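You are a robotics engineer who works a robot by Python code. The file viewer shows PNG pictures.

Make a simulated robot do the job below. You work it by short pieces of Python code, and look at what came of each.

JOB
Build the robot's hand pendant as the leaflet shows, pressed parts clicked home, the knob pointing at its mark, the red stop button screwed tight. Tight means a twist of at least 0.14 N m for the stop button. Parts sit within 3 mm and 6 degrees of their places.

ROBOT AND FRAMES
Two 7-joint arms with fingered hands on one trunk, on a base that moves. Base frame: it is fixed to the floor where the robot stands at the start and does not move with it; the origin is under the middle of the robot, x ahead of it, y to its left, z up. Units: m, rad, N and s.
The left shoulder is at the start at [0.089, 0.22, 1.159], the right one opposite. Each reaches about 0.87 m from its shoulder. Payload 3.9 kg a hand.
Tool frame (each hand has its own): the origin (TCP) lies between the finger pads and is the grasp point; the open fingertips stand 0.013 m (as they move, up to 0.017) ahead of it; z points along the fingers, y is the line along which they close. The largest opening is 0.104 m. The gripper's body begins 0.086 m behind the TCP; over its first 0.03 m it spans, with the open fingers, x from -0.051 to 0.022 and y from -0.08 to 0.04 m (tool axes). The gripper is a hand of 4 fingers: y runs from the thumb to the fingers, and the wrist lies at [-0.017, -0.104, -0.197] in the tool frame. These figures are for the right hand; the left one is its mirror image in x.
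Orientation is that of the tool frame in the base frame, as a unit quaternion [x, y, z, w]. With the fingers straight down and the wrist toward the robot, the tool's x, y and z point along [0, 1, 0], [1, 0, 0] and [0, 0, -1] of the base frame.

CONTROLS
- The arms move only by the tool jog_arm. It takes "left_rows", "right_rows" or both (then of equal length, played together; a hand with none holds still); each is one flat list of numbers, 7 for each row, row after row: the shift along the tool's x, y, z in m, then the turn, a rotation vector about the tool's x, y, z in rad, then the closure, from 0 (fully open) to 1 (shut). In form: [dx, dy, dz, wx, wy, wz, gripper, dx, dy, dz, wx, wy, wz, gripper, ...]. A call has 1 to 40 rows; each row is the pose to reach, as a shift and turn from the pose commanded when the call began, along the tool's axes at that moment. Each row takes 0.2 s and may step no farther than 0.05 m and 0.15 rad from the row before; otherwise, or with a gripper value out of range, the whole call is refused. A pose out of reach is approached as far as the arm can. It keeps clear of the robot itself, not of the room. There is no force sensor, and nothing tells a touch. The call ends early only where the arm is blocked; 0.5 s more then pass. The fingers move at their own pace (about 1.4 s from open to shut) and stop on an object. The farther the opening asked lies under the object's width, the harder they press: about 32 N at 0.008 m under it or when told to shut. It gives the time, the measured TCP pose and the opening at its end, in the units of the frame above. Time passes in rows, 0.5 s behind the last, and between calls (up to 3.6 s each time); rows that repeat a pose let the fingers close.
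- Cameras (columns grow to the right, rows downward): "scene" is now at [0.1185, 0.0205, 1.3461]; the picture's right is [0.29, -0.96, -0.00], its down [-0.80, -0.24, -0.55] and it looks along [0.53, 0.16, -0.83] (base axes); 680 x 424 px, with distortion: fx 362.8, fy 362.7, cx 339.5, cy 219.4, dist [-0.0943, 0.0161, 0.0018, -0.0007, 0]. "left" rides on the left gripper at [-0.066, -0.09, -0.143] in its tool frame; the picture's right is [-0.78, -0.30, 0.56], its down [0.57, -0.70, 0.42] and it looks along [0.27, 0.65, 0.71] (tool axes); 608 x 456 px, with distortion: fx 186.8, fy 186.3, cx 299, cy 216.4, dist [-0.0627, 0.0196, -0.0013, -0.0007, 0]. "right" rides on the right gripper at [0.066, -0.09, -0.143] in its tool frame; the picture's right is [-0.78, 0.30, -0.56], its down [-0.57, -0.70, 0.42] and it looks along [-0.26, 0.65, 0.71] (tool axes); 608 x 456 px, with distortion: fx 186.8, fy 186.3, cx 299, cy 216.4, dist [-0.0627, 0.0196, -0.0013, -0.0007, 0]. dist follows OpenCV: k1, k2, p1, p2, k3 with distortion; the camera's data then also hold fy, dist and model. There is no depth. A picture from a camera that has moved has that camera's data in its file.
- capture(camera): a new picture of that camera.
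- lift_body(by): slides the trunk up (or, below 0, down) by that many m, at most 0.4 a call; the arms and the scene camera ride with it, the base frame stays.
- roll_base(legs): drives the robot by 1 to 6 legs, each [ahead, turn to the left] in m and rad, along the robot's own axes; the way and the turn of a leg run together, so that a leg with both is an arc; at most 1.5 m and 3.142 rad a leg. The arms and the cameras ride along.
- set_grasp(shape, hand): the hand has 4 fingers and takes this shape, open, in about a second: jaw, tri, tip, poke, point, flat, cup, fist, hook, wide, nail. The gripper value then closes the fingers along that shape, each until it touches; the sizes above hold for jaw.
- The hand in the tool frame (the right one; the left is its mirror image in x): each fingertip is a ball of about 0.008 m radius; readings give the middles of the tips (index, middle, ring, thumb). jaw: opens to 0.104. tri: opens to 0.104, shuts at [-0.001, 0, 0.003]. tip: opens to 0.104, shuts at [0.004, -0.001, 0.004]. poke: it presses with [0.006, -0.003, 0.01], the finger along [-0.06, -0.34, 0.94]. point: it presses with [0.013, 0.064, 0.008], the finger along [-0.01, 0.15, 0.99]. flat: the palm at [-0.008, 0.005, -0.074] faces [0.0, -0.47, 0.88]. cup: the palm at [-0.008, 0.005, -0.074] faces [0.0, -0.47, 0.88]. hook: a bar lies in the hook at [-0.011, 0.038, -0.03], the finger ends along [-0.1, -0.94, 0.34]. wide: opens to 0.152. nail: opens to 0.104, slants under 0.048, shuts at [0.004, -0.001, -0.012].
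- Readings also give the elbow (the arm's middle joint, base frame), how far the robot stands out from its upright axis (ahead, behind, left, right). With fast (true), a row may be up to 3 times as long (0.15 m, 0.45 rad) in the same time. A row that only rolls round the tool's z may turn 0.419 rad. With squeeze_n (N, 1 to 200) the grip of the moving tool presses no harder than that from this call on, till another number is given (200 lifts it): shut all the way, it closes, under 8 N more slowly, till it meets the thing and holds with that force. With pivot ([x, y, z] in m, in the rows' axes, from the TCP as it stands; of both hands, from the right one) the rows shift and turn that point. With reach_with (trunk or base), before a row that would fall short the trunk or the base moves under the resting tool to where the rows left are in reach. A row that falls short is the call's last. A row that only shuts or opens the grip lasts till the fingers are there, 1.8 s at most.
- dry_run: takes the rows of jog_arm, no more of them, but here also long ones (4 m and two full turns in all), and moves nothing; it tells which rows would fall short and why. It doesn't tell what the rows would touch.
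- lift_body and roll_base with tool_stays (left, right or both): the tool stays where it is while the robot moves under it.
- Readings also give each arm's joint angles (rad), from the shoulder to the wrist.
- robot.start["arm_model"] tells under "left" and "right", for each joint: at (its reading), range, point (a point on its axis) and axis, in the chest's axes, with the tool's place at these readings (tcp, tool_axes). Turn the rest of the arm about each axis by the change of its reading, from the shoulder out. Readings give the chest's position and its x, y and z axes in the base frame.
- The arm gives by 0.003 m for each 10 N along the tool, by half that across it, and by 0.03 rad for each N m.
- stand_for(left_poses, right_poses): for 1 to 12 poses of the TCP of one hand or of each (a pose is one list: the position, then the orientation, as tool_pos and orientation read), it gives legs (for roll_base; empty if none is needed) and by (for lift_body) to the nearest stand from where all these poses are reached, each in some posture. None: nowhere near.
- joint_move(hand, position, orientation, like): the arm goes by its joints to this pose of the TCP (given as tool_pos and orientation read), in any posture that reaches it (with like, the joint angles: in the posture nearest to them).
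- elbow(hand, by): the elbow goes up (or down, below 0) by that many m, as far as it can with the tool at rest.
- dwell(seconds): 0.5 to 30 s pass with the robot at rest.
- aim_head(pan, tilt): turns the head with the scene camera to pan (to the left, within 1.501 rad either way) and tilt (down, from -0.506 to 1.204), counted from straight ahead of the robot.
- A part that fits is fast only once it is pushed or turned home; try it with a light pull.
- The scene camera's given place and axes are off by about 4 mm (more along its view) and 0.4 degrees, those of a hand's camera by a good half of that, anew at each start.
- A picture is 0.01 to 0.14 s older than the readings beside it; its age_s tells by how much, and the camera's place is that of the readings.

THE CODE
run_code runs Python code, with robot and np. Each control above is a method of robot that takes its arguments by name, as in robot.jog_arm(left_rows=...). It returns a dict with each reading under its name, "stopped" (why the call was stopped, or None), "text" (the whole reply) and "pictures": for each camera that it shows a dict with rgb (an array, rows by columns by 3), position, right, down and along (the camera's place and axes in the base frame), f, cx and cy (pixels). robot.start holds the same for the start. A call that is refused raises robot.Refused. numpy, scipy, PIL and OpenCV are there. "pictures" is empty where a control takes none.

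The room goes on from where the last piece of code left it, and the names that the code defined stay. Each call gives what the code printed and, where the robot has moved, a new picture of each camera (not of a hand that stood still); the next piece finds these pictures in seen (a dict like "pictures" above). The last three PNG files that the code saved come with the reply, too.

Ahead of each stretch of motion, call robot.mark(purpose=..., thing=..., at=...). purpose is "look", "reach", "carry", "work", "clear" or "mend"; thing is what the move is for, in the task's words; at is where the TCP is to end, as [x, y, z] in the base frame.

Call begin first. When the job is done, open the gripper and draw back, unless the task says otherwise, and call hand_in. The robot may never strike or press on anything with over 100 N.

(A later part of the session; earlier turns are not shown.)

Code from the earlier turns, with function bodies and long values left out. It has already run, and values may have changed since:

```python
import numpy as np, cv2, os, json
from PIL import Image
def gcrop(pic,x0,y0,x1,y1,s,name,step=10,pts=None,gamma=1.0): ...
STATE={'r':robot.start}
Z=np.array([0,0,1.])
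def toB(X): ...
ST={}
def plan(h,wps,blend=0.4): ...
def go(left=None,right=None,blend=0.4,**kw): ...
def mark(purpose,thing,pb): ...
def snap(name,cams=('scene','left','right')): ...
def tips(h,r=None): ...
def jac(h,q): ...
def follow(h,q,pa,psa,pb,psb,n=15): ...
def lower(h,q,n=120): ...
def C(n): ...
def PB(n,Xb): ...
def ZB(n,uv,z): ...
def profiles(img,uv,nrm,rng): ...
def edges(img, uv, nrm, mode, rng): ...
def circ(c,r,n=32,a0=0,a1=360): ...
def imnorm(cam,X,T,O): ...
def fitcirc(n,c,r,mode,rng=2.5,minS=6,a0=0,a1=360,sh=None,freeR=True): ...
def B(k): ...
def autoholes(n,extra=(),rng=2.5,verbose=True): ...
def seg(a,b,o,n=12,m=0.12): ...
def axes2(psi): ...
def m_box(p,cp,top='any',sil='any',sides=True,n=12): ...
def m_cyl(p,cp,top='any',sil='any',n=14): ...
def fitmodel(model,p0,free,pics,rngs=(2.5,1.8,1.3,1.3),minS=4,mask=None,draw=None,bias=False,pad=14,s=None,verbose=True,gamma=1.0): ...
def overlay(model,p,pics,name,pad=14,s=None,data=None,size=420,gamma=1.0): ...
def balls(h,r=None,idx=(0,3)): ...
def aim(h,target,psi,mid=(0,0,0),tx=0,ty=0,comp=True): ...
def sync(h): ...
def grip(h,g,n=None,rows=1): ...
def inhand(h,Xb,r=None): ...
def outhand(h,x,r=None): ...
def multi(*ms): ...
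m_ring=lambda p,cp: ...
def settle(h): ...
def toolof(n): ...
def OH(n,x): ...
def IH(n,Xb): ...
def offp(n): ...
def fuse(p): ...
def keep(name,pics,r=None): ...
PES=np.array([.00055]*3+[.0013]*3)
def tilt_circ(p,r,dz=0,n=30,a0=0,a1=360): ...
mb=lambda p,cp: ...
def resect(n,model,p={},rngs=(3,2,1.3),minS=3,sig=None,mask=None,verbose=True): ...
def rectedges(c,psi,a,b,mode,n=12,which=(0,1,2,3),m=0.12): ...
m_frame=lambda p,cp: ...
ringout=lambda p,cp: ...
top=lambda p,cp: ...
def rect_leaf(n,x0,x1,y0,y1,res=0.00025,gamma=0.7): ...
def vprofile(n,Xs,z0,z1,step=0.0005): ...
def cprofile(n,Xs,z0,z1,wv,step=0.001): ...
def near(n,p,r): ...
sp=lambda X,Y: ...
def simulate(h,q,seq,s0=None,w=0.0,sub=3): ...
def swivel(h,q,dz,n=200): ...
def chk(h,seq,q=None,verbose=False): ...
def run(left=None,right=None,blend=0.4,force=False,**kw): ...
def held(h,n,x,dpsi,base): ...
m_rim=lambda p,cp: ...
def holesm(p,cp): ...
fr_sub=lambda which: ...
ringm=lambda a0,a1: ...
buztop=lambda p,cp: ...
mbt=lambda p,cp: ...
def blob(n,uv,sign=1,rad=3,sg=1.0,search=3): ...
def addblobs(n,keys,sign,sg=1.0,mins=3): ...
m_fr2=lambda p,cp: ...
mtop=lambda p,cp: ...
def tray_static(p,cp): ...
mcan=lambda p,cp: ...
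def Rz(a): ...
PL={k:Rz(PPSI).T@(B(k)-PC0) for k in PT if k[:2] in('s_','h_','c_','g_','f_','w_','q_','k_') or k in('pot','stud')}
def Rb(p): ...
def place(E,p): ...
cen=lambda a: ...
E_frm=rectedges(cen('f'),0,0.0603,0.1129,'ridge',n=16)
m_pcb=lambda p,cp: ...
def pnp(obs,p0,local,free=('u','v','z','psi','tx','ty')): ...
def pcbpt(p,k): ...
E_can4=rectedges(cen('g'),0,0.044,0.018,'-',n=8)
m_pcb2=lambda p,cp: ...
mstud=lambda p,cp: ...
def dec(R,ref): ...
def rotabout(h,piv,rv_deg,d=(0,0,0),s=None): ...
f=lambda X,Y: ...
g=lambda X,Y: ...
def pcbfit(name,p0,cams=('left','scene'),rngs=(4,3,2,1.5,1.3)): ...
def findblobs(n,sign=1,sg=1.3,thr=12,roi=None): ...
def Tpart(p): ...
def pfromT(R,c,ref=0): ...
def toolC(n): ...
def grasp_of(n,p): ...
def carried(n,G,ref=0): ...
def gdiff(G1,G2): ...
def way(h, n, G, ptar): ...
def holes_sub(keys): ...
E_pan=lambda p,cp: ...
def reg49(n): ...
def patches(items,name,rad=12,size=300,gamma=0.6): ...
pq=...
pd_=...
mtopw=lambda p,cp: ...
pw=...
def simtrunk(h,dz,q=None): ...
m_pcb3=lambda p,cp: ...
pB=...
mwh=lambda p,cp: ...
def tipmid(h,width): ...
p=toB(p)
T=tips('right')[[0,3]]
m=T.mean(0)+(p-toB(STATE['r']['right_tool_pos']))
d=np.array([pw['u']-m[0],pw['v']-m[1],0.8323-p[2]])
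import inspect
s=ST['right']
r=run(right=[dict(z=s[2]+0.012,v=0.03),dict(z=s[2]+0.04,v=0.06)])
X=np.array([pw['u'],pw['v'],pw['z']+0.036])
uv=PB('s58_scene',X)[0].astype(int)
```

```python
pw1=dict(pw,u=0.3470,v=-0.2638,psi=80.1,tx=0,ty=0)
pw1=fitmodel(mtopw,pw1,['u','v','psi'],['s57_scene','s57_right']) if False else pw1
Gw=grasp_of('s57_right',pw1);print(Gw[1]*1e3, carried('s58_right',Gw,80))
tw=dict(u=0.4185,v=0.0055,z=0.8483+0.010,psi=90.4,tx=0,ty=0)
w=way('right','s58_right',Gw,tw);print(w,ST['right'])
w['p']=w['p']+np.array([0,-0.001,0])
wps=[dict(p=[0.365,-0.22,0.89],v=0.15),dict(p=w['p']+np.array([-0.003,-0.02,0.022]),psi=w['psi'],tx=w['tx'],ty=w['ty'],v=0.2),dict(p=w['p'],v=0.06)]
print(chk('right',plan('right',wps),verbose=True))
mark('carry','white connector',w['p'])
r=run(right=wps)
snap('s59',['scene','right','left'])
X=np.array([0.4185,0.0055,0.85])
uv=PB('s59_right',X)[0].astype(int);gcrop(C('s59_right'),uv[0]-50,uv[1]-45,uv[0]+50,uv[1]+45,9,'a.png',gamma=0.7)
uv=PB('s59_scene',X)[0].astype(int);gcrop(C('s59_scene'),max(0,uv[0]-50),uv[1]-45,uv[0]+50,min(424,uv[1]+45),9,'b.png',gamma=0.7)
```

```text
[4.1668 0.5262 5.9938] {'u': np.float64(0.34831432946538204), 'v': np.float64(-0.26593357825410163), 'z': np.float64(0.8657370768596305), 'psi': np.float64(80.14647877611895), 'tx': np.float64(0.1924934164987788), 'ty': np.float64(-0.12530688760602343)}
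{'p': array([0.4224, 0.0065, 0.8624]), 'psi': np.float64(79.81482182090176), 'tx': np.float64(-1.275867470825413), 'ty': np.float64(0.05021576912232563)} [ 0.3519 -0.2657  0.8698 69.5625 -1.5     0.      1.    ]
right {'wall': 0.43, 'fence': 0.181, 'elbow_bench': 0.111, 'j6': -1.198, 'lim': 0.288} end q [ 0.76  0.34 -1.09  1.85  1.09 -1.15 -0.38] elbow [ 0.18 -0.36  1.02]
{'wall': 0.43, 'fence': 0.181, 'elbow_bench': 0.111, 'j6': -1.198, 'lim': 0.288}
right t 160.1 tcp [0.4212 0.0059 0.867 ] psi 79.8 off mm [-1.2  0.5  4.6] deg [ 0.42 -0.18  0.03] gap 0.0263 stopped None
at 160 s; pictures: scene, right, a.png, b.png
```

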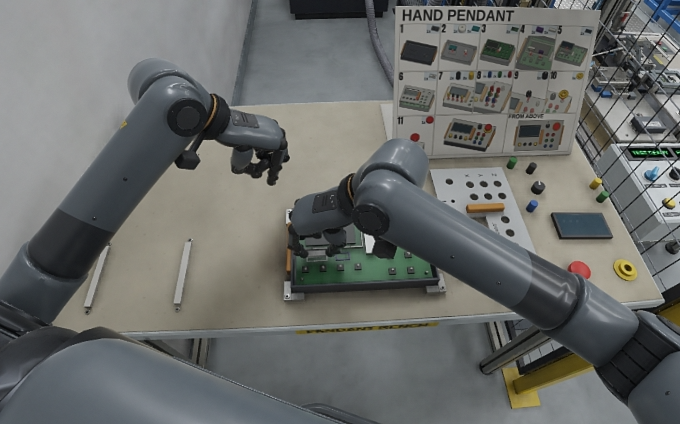

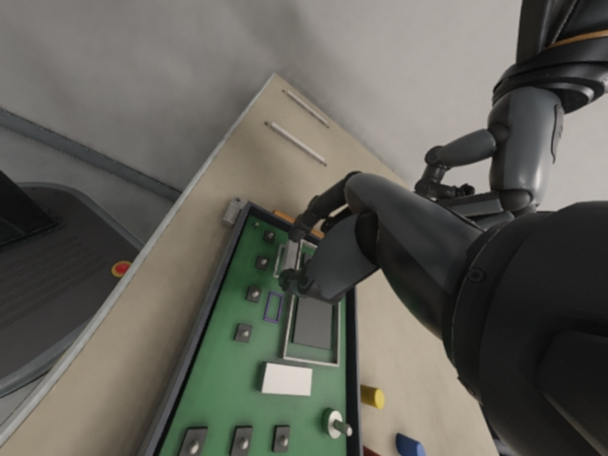

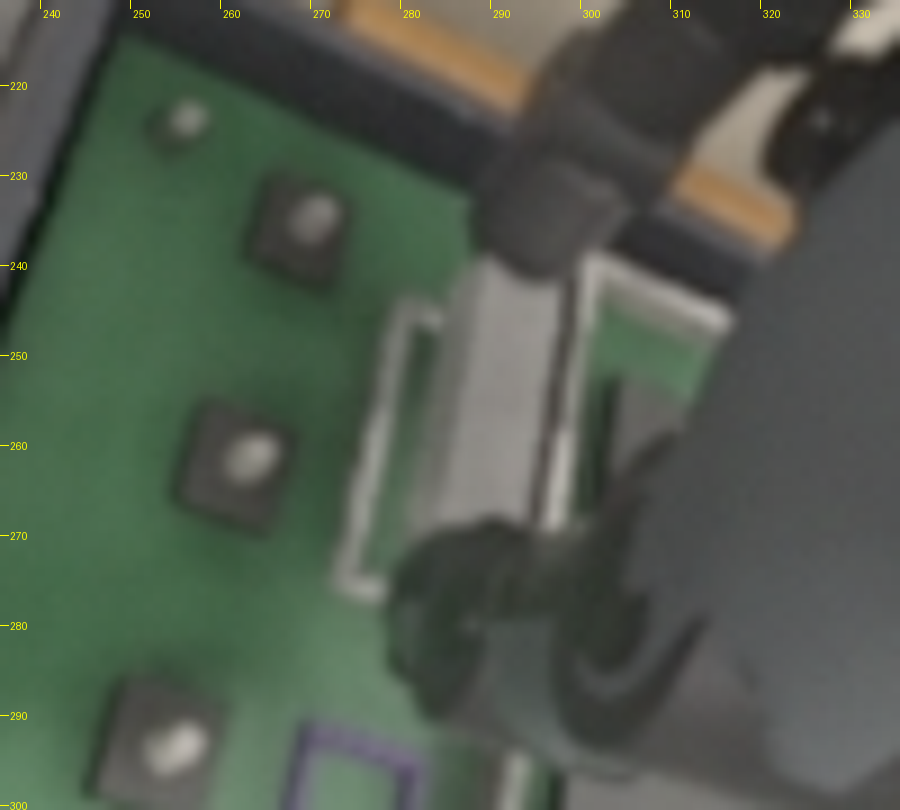

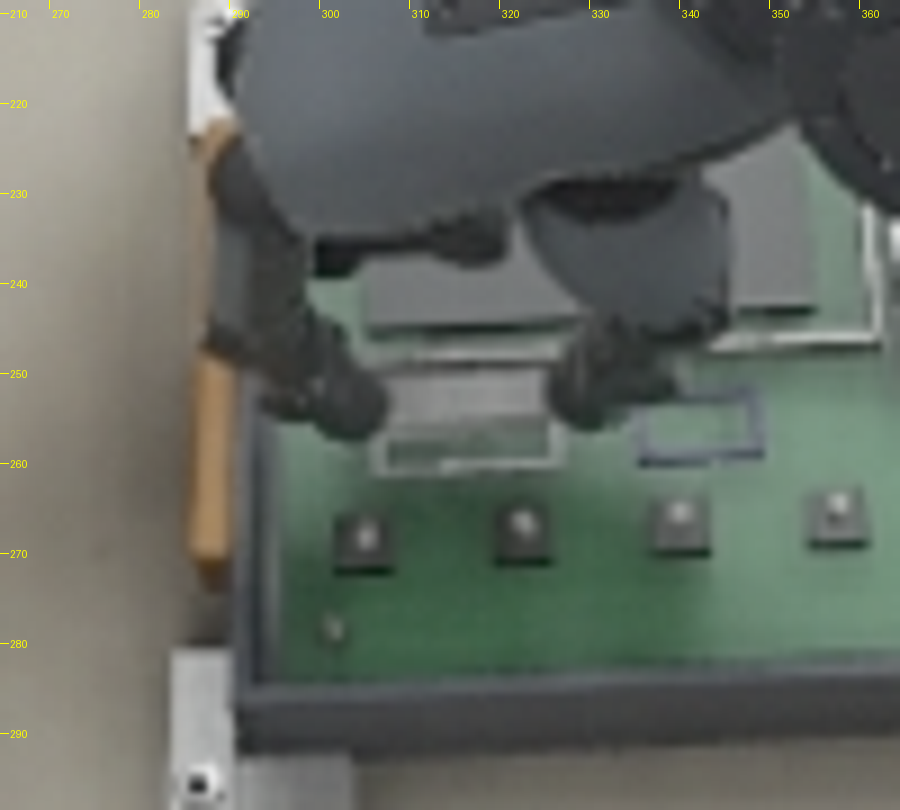

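```python
def sockE(cx,cy,a,b,z,which=(0,1,2,3),mode='ridge',n=10):return rectedges([cx,cy,z],0,a,b,mode,n=n,which=which,m=0.15)
WS=np.array([-0.0221,0.0803,0.0]);QS=np.array([-0.0221,0.0354,0.])
def swE(keys):
    E=[]
    for k in keys:E+=rectedges([PL[k][0],PL[k][1],0.004],0,0.012,0.012,'any',n=4,m=0.25)
    return E
E_sock=sockE(WS[0],WS[1],0.0122,0.0345,0.0015,which=(2,))+sockE(QS[0],QS[1],0.0122,0.0226,0.0015,mode=(0.5,-1,0.5) if False else 'any',which=())
mb=lambda p,cp:place(sockE(WS[0],WS[1],0.0122,0.0345,0.0015)+sockE(QS[0],QS[1],0.0122,0.0226,0.0015)+swE(['s_r1','s_r2','s_r3','s_r4']),p)
pc=carried('s59_right',Gw,90);print(pc)
pcw=dict(pw,**pc)
overlay(multi((mb,pB),(m_box,pcw)),{},['s59_right'],'a.png',size=1000,gamma=0.7)
overlay(multi((mb,pB),(m_box,pcw)),{},['s59_scene'],'b.png',size=1100,gamma=0.7)
```

```text
{'u': np.float64(0.417185387354058), 'v': np.float64(0.006697772125099744), 'z': np.float64(0.8617661837799138), 'psi': np.float64(90.0918869032759), 'tx': np.float64(0.3301539792607826), 'ty': np.float64(-0.1826812448242646)}
at 160 s; pictures: a.png, b.png
```

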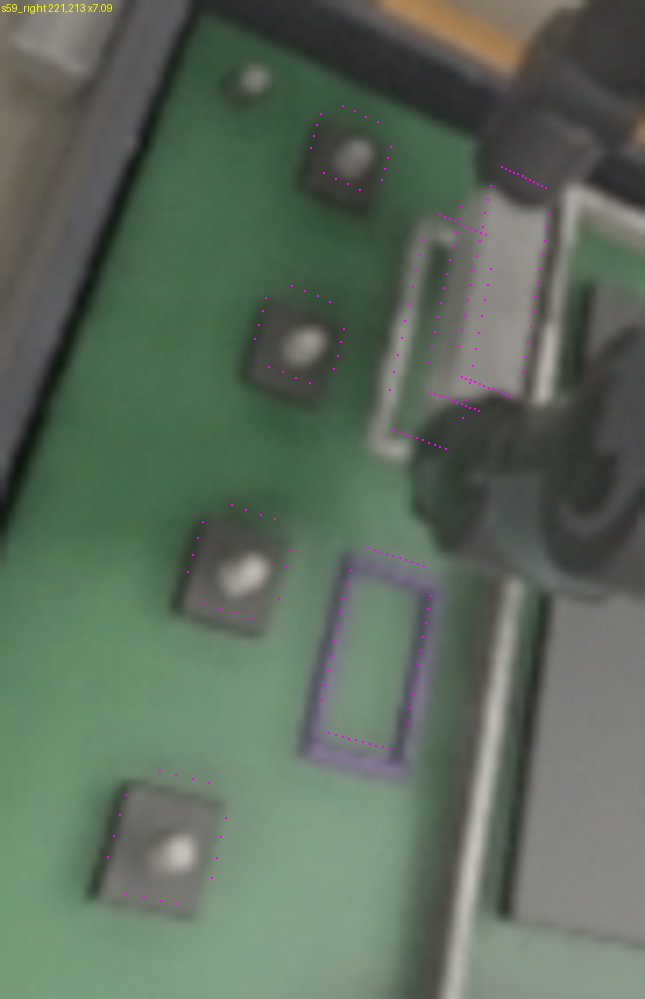

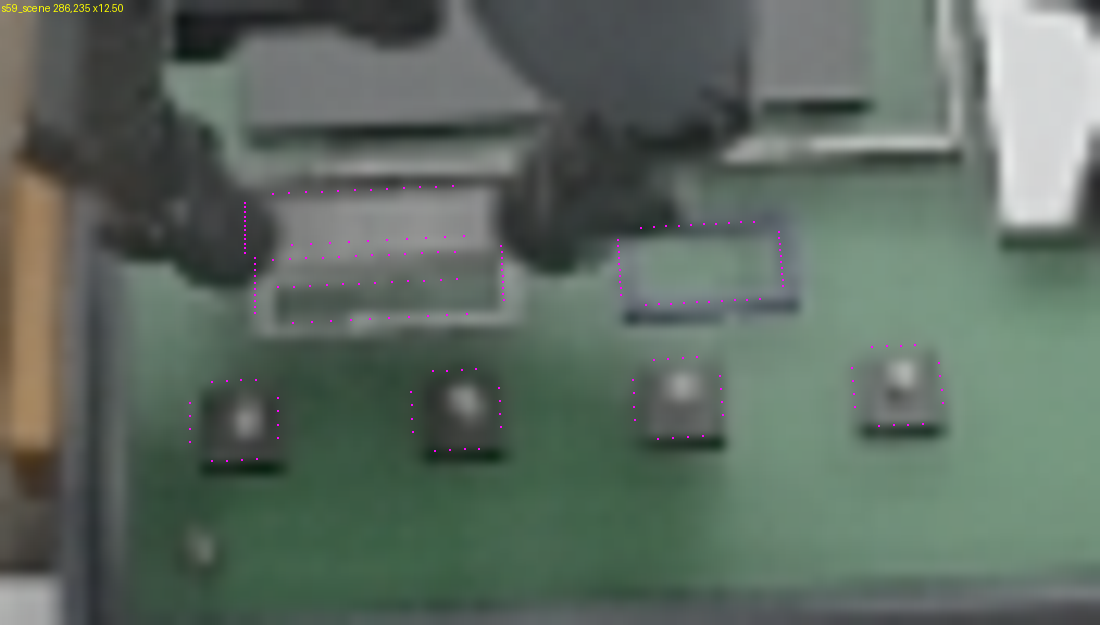

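```python
print(PES)
def swm(keys,p,cp,a=0.012):
    E=[]
    for k in keys:
        c=pcbpt(p,[PL[k][0],PL[k][1],0.004]);E+=m_box(dict(u=c[0],v=c[1],z=c[2],psi=p['psi'],a=a,b=a,h=0.004),cp,top=None,n=5)
    return E
SW=['s_r1','s_r2','s_r3','s_r4','s_n1','s_n2','s_n3','s_f1','s_f2','s_f3']
PUR=(-0.3,1,-0.7)
def m_brd(keys,white=(2,),purple=(0,1,2,3),frame=True,can=True):
    def f(p,cp):
        E=swm(keys,p,cp)
        L=sockE(WS[0],WS[1],0.0122,0.0345,0.0015,which=white)+sockE(QS[0],QS[1],0.0122,0.0226,0.0015,which=purple,mode='valley')
        if frame:L+=E_frm
        if can:L+=E_can4
        return E+place(L,p)
    return f
m1=m_brd(['s_r1','s_r2','s_r3','s_r4','s_n1','s_n2','s_n3'])
resect('s59_right',m1,pB,rngs=(4,3,2,1.3))
m2=m_brd(SW)
resect('s59_scene',m2,pB,rngs=(2.5,2,1.3))
pc=carried('s59_right',Gw,90);print(pc);pcw=dict(pw,**pc)
overlay(multi((m1,pB),(m_box,pcw)),{},['s59_right'],'a.png',size=1400,gamma=0.7)
overlay(multi((m2,pB),(m_box,pcw)),{},['s59_scene'],'b.png',size=1500,gamma=0.7)
```

```text
[0.0006 0.0006 0.0006 0.0013 0.0013 0.0013]
resect s59_right [  3.6  -2.1  -0.3   0.2 -13.8   8.8] n 205 med 0.29
resect s59_scene [-0.2 -0.3 -4.2  1.1 -1.4 -3.5] n 185 med 0.21
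{'u': np.float64(0.4167144987172292), 'v': np.float64(0.00830720339475318), 'z': np.float64(0.8634916838726927), 'psi': np.float64(90.1004736668823), 'tx': np.float64(0.18217088727795555), 'ty': np.float64(0.7434303113160652)}
at 160 s; pictures: a.png, b.png
```

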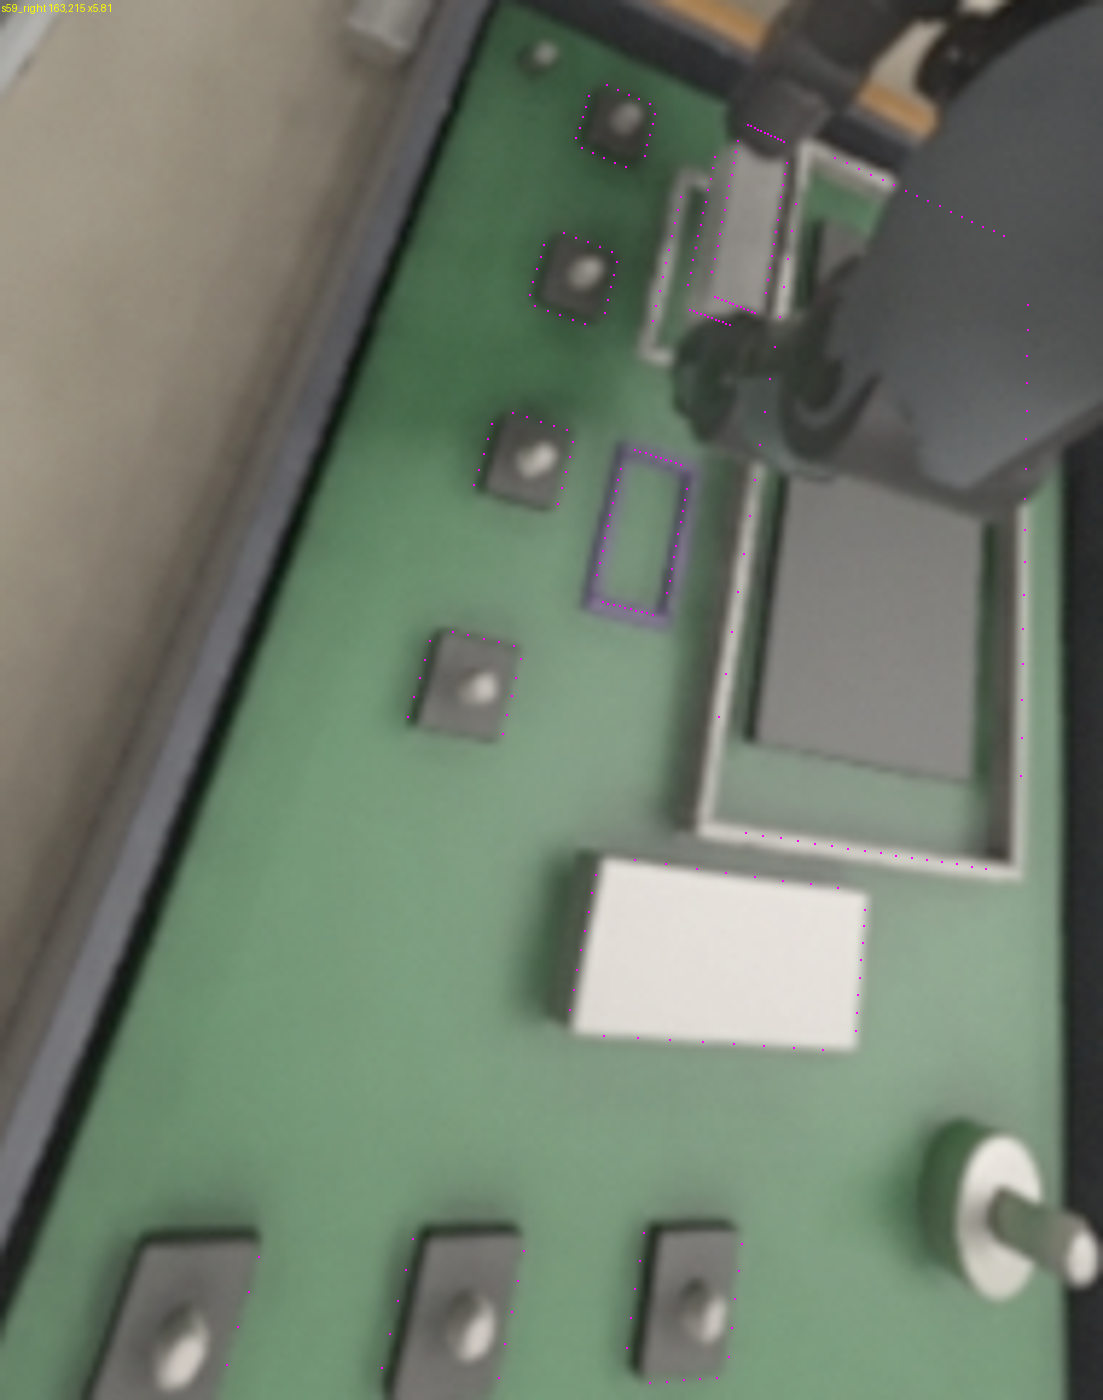

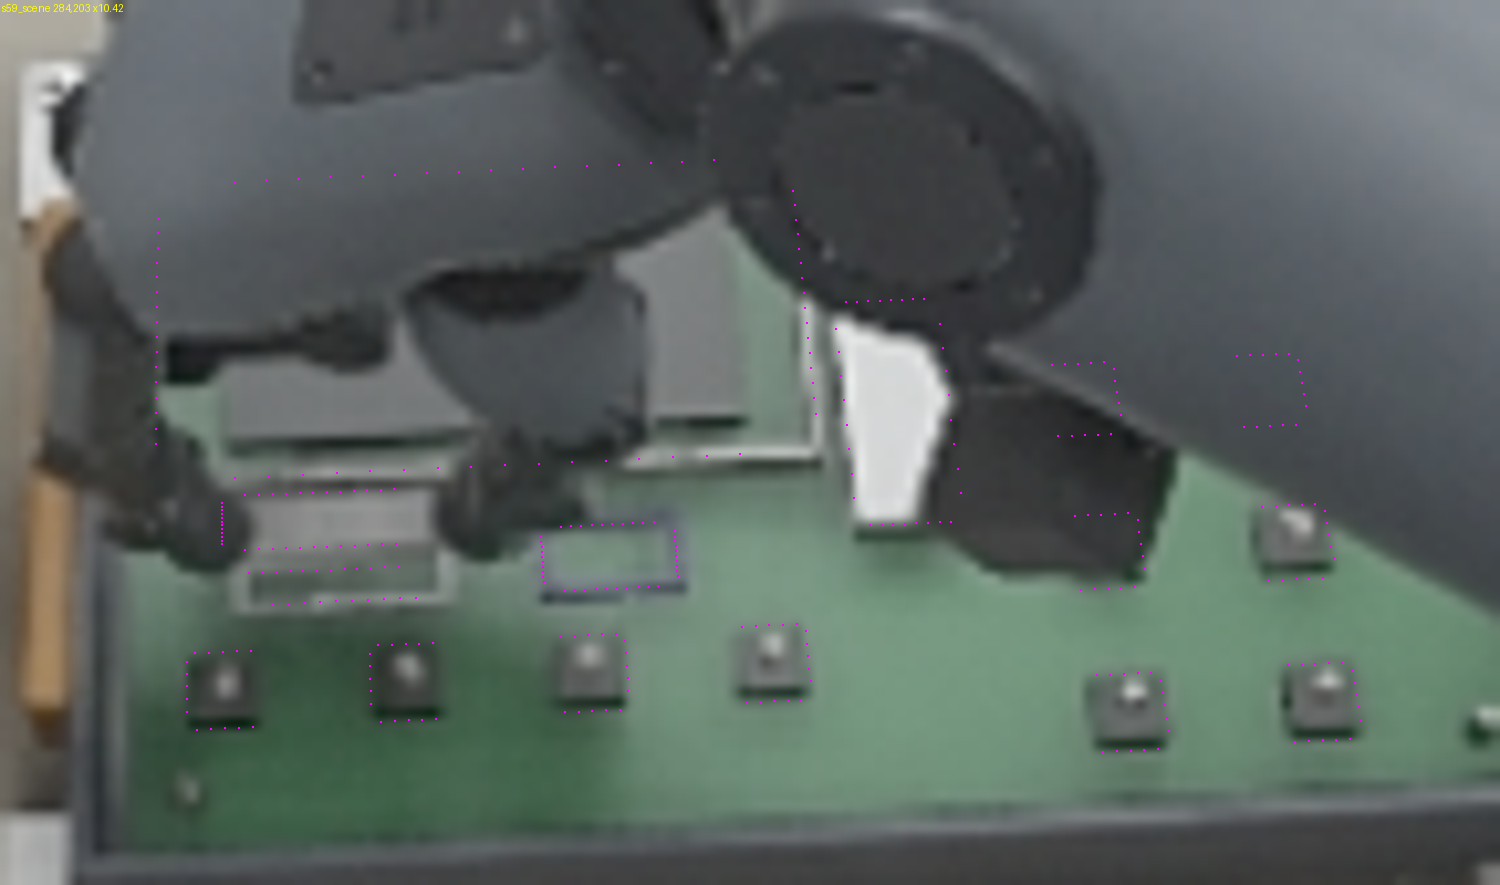

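```python
def wire(p,cp):
    R=Rb(p);c=np.array([p['u'],p['v'],p['z']]);a,b,h=p['a']/2,p['b']/2,p['h'];E=[]
    V=lambda i,j,k:c+R@np.array([i*a,j*b,-k*h])
    for k in(0,1):
        for (i,j),(i2,j2) in(((1,1),(1,-1)),((1,-1),(-1,-1)),((-1,-1),(-1,1)),((-1,1),(1,1))):E.append(seg(V(i,j,k),V(i2,j2,k),Z,10,0)+('any',))
    for i in(1,-1):
        for j in(1,-1):E.append(seg(V(i,j,0),V(i,j,1),np.array([1.,0,0]),5,0)+('any',))
    return E
T=np.array(STATE['r']['right_fingertips']);mid=(T[0]+T[3])/2;print(mid)
Gw2=(Gw[0],np.array([mid[0],mid[1],Gw[1][2]]))
ims=[]
for n in['s57_right','s58_right','s59_right']:
    p_=dict(pw,**carried(n,Gw2,90));overlay(wire,p_,[n],'t.png',size=800,pad=5,gamma=0.7);ims.append(Image.open('t.png').copy())
out=Image.new('RGB',(sum(i.width for i in ims),max(i.height for i in ims)));x=0
for i in ims:out.paste(i,(x,0));x+=i.width
out.save('a.png');print(p_)
overlay(wire,p_,['s59_scene'],'b.png',size=1000,pad=10,gamma=0.7)
```

```text
[ 0.0034 -0.0037  0.0034]
{'u': np.float64(0.4166796755155511), 'v': np.float64(0.004071555099005829), 'z': np.float64(0.8633810508989836), 'psi': np.float64(90.1004736668823), 'a': np.float64(0.032187020947652294), 'b': np.float64(0.010126865273370242), 'h': 0.008, 'tx': np.float64(0.18217088727795555), 'ty': np.float64(0.7434303113160652)}
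at 160 s; pictures: t.png, a.png, b.png
```

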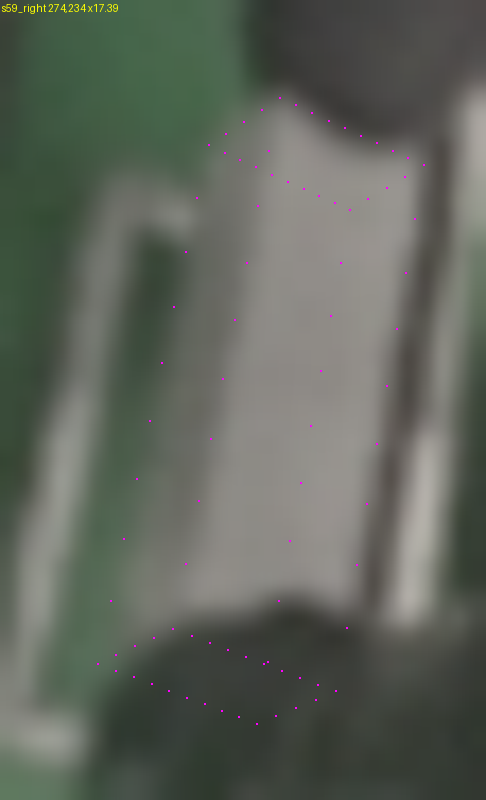

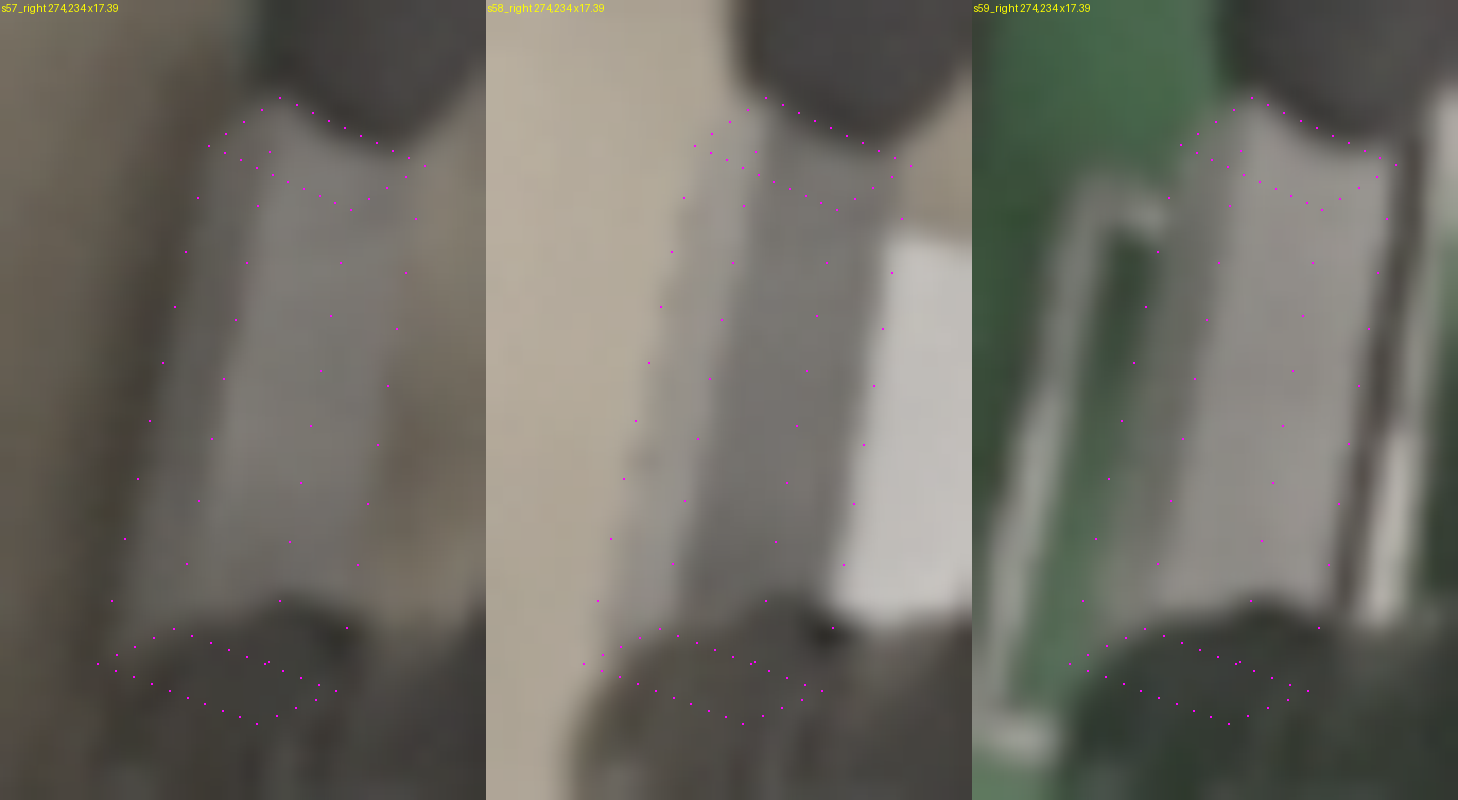

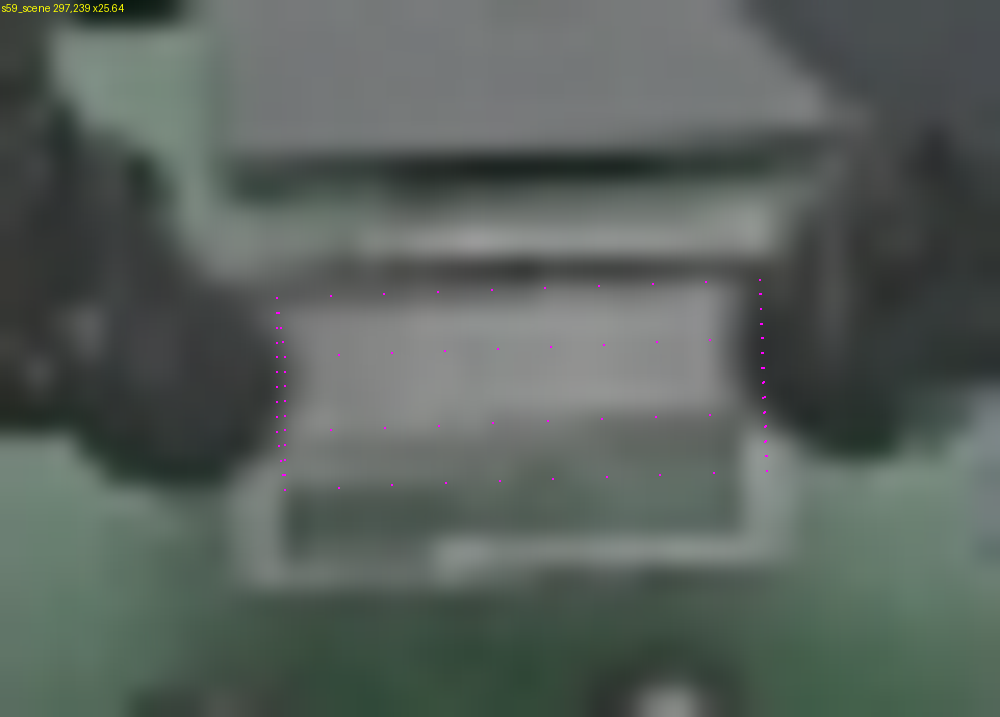

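```python
Gw=Gw2
mark('carry','white connector',ST['right'][:3]+[0.0017,0.0012,-0.0095])
r=run(right=[dict(d=[0.0017,0.0012,-0.0095],psi=ST['right'][3]+0.3,v=0.03)])
snap('s60',['scene','right'])
resect('s60_right',m1,pB,rngs=(4,3,2,1.3));resect('s60_scene',m2,pB,rngs=(2.5,2,1.3))
p_=dict(pw,**carried('s60_right',Gw,90));print(p_,pcbpt(pB,WS))
mws=lambda p,cp:place(sockE(WS[0],WS[1],0.0122,0.0345,0.0015),pB)
overlay(multi((wire,p_),(mws,{})),{},['s60_right'],'a.png',size=900,pad=8,gamma=0.7)
overlay(multi((wire,p_),(mws,{})),{},['s60_scene'],'b.png',size=1000,pad=10,gamma=0.7)
```

```text
right t 161.2 tcp [0.4238 0.0065 0.8572] psi 80.3 off mm [-0.3 -0.1  4.3] deg [ 0.42 -0.19  0.19] gap 0.0263 stopped None
resect s60_right [ 2.1 -0.1 -1.5 12.4 -4.   7.4] n 190 med 0.32
resect s60_scene [-0.1 -0.3 -3.1  1.3 -0.9 -1.4] n 189 med 0.23
{'u': np.float64(0.41910355391242105), 'v': np.float64(0.004932422922732904), 'z': np.float64(0.8530923232634237), 'psi': np.float64(90.80921045264807), 'a': np.float64(0.032187020947652294), 'b': np.float64(0.010126865273370242), 'h': 0.008, 'tx': np.float64(0.9156999010932018), 'ty': np.float64(0.41537412750878044)} [0.4185 0.0056 0.8411]
at 161 s; pictures: scene, right, a.png, b.png
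```

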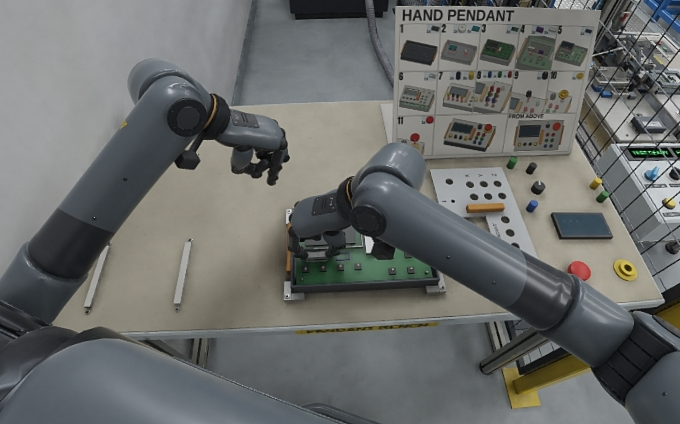

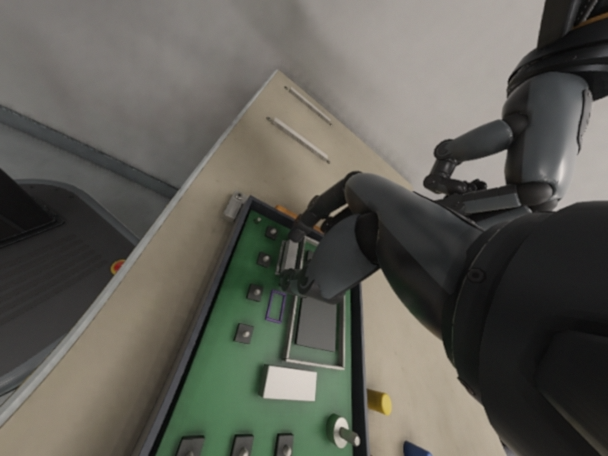

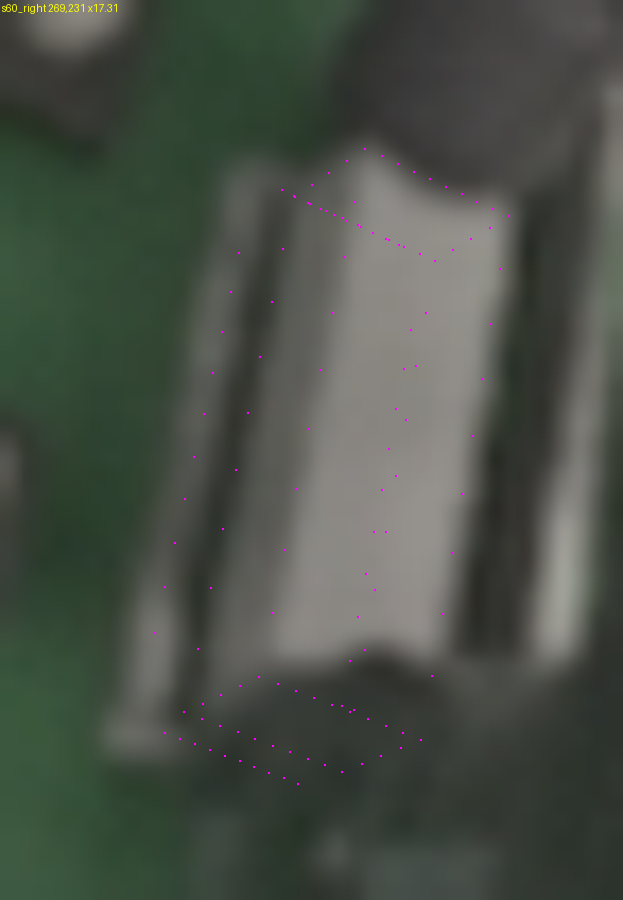

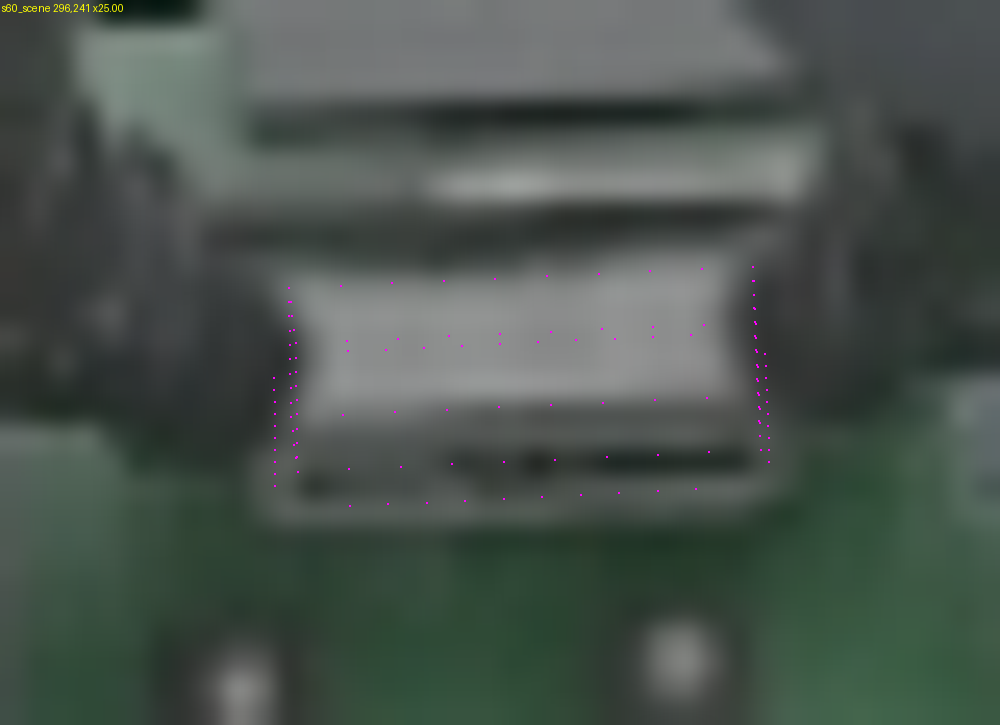

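```python
mark('carry','white connector',ST['right'][:3]+[-0.0007,0.0005,-0.0058])
r=run(right=[dict(d=[-0.0007,0.0005,-0.001],psi=ST['right'][3]-0.2,t=0.2),dict(d=[0,0,-0.0048],v=0.012)],blend=0.2)
print(np.array(r['right_fingertips'])*1e3)
snap('s61',['scene','right'])
resect('s61_right',m1,pB,rngs=(4,3,2,1.3));resect('s61_scene',m2,pB,rngs=(2.5,2,1.3))
p_=dict(pw,**carried('s61_right',Gw,90));print(p_,pcbpt(pB,WS))
c=pcbpt(pB,WS);pwT=dict(pw,u=c[0],v=c[1],z=c[2]+0.008,psi=90.45,tx=0,ty=0)
overlay(multi((wire,pwT),(mws,{})),{},['s61_right'],'a.png',size=900,pad=8,gamma=0.7)
overlay(multi((wire,pwT),(mws,{})),{},['s61_scene'],'b.png',size=1000,pad=10,gamma=0.7)
```

```text
right t 162.2 tcp [0.4232 0.0059 0.8532] psi 80.2 off mm [-0.2 -1.3  6.1] deg [ 0.39 -0.3   0.27] gap 0.026 stopped None
[[  8.3  17.8   3.9]
 [-10.3  -2.2 -55.6]
 [-29.6  -4.9 -62.2]
 [ -1.4 -25.1   2.9]]
resect s61_right [ 2.6 -1.3 -0.5  5.  -8.1  6.9] n 187 med 0.26
resect s61_scene [-0.1 -0.3 -0.4  0.6 -0.7 -1.7] n 185 med 0.20
{'u': np.float64(0.41878086259253855), 'v': np.float64(0.005675509044893171), 'z': np.float64(0.8497321064500072), 'psi': np.float64(90.6058585170801), 'a': np.float64(0.032187020947652294), 'b': np.float64(0.010126865273370242), 'h': 0.008, 'tx': np.float64(0.4504679553505557), 'ty': np.float64(0.36086951303014064)} [0.4185 0.0056 0.8411]
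at 162 s; pictures: scene, right, a.png, b.png
```

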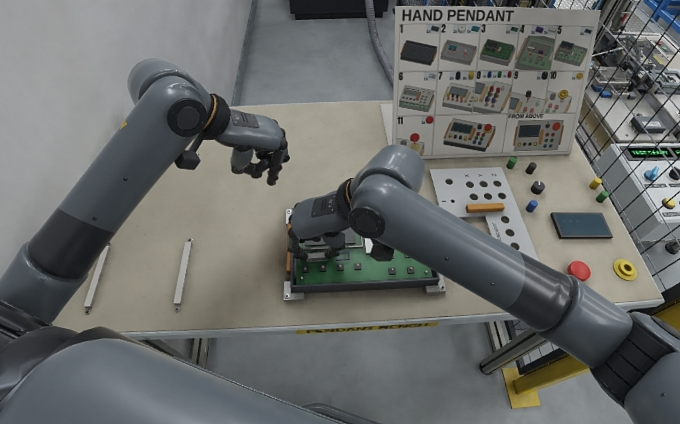

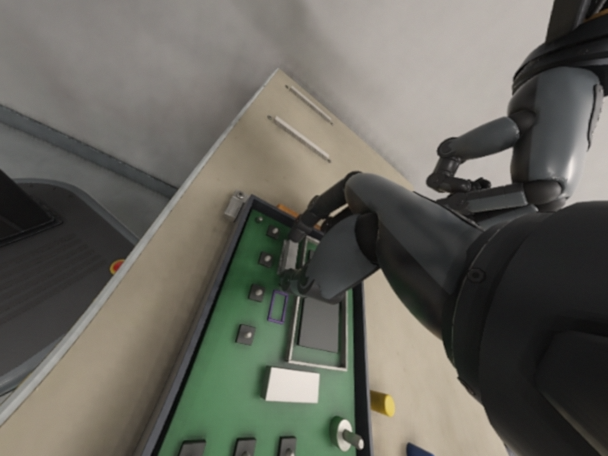

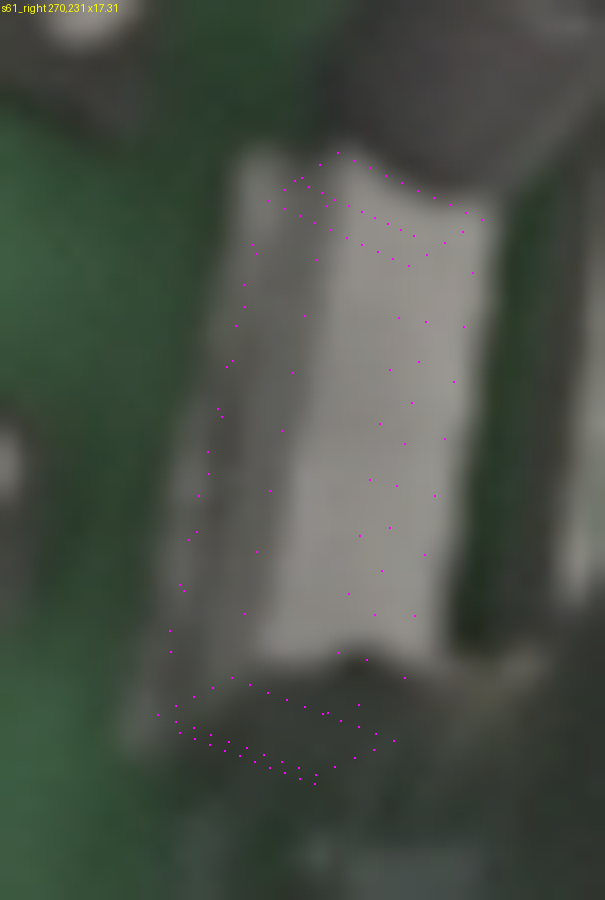

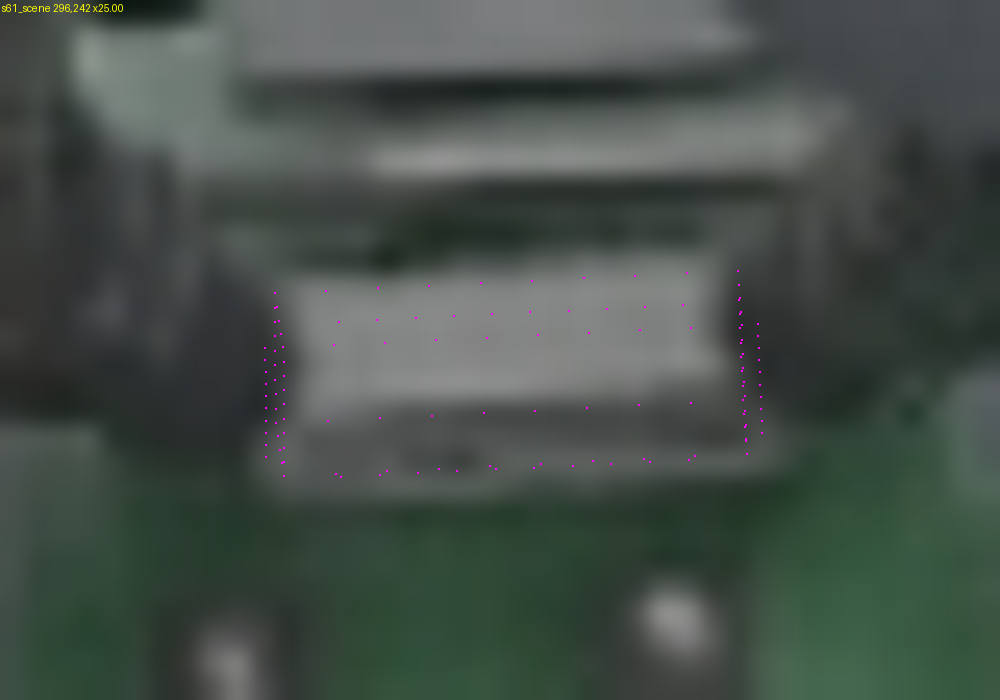

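```python
mark('work','white connector',ST['right'][:3]+[0,0,-0.006])
r=go(right=[dict(t=0.6),dict(d=[0,0,-0.006],v=0.01),dict(t=0.2)],blend=0.2,squeeze_n=10)
print(np.array(r['right_fingertips'])*1e3)
snap('s62',['scene','right'])
resect('s62_right',m1,pB,rngs=(4,3,2,1.3));resect('s62_scene',m2,pB,rngs=(2.5,2,1.3))
p_=dict(pw,**carried('s62_right',Gw,90));print(p_,pcbpt(pB,WS))
overlay(multi((wire,pwT),(mws,{})),{},['s62_right'],'a.png',size=900,pad=8,gamma=0.7)
overlay(multi((wire,pwT),(mws,{})),{},['s62_scene'],'b.png',size=1000,pad=10,gamma=0.7)
```

```text
right t 163.9 tcp [0.4229 0.0063 0.8542] psi 80.3 off mm [-0.5 -0.8 13.1] deg [-0.   -0.42  0.39] gap 0.0268 stopped None
[[  8.3  17.8   3.9]
 [-11.2  -1.8 -56.9]
 [-29.7  -3.8 -64.1]
 [ -0.4 -23.4   1.4]]
resect s62_right [ 1.7 -0.6 -1.   7.1 -4.1  6.9] n 187 med 0.27
resect s62_scene [-0.1 -0.4 -0.3  0.6 -0.4 -0.6] n 177 med 0.21
{'u': np.float64(0.4182447700342952), 'v': np.float64(0.0048101790254562295), 'z': np.float64(0.8491413345945615), 'psi': np.float64(90.62035877357619), 'a': np.float64(0.032187020947652294), 'b': np.float64(0.010126865273370242), 'h': 0.008, 'tx': np.float64(0.2959331192923986), 'ty': np.float64(0.11769719127614929)} [0.4185 0.0056 0.8411]
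at 164 s; pictures: scene, a.png, b.png
```

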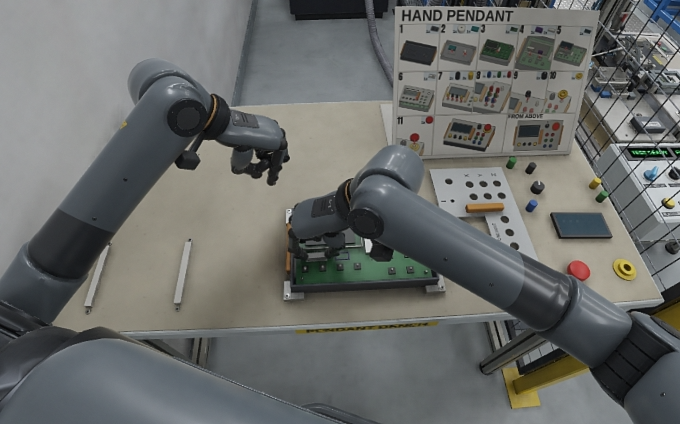

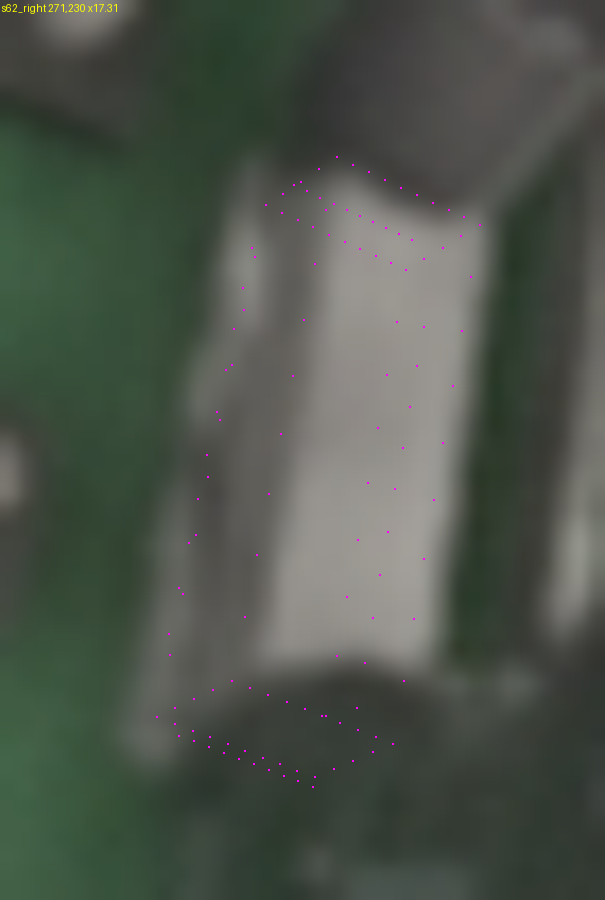

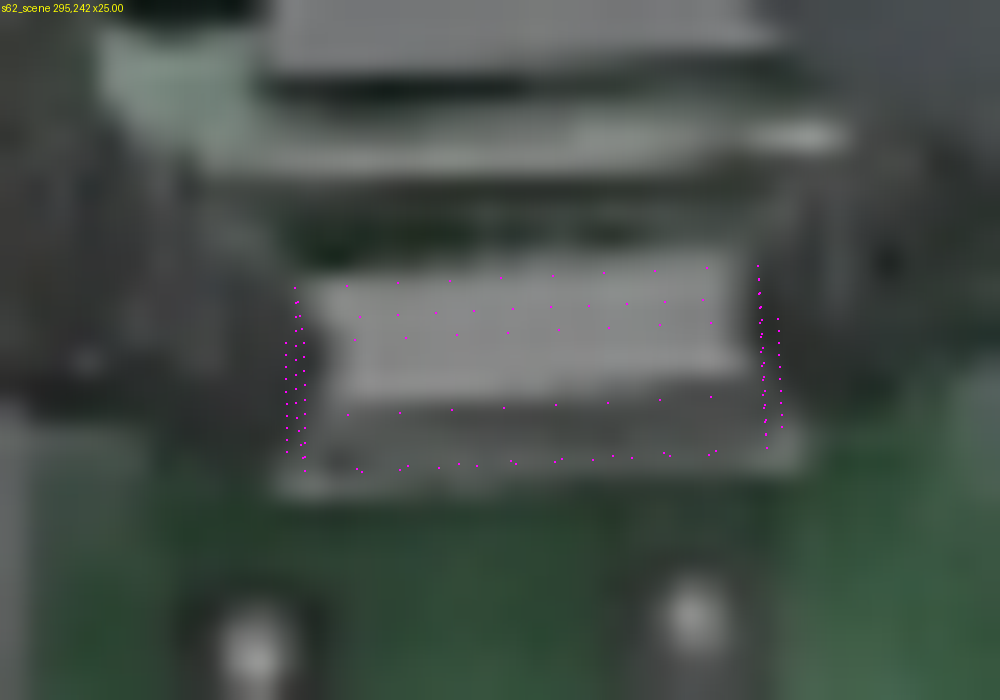

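```python
mark('work','white connector',ST['right'][:3]+[0,0,0.011])
r=go(right=[dict(d=[0,0,0.007],v=0.02),dict(d=[0,0,0.004],v=0.01)],blend=0.2,squeeze_n=6)
print(np.array(r['right_fingertips'])*1e3)
snap('s63',['scene','right'])
resect('s63_right',m1,pB,rngs=(4,3,2,1.3));resect('s63_scene',m2,pB,rngs=(2.5,2,1.3))
p_=dict(pw,**carried('s63_right',Gw,90));print(p_,pcbpt(pB,WS))
overlay(multi((wire,pwT),(mws,{})),{},['s63_right'],'a.png',size=900,pad=8,gamma=0.7)
overlay(multi((wire,pwT),(mws,{})),{},['s63_scene'],'b.png',size=1000,pad=10,gamma=0.7)
```

```text
right t 165.4 tcp [0.4217 0.0058 0.8555] psi 80.3 off mm [-1.7 -1.3  3.4] deg [ 0.39 -0.3   0.39] gap 0.0268 stopped None
[[  7.9  18.7   3.5]
 [-11.2  -1.8 -56.9]
 [-29.7  -3.8 -64.1]
 [ -1.2 -24.2   2.6]]
resect s63_right [ 2.3 -0.   0.3  8.3 -7.9  3.6] n 191 med 0.28
resect s63_scene [-0.2 -0.2 -1.5  0.6 -1.1 -5. ] n 174 med 0.17
{'u': np.float64(0.41833926064002297), 'v': np.float64(0.00445320968085218), 'z': np.float64(0.8505406857969672), 'psi': np.float64(90.84578528827802), 'a': np.float64(0.032187020947652294), 'b': np.float64(0.010126865273370242), 'h': 0.008, 'tx': np.float64(0.5087147286957763), 'ty': np.float64(0.3090157341925508)} [0.4185 0.0056 0.8411]
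at 165 s; pictures: scene, a.png, b.png
```

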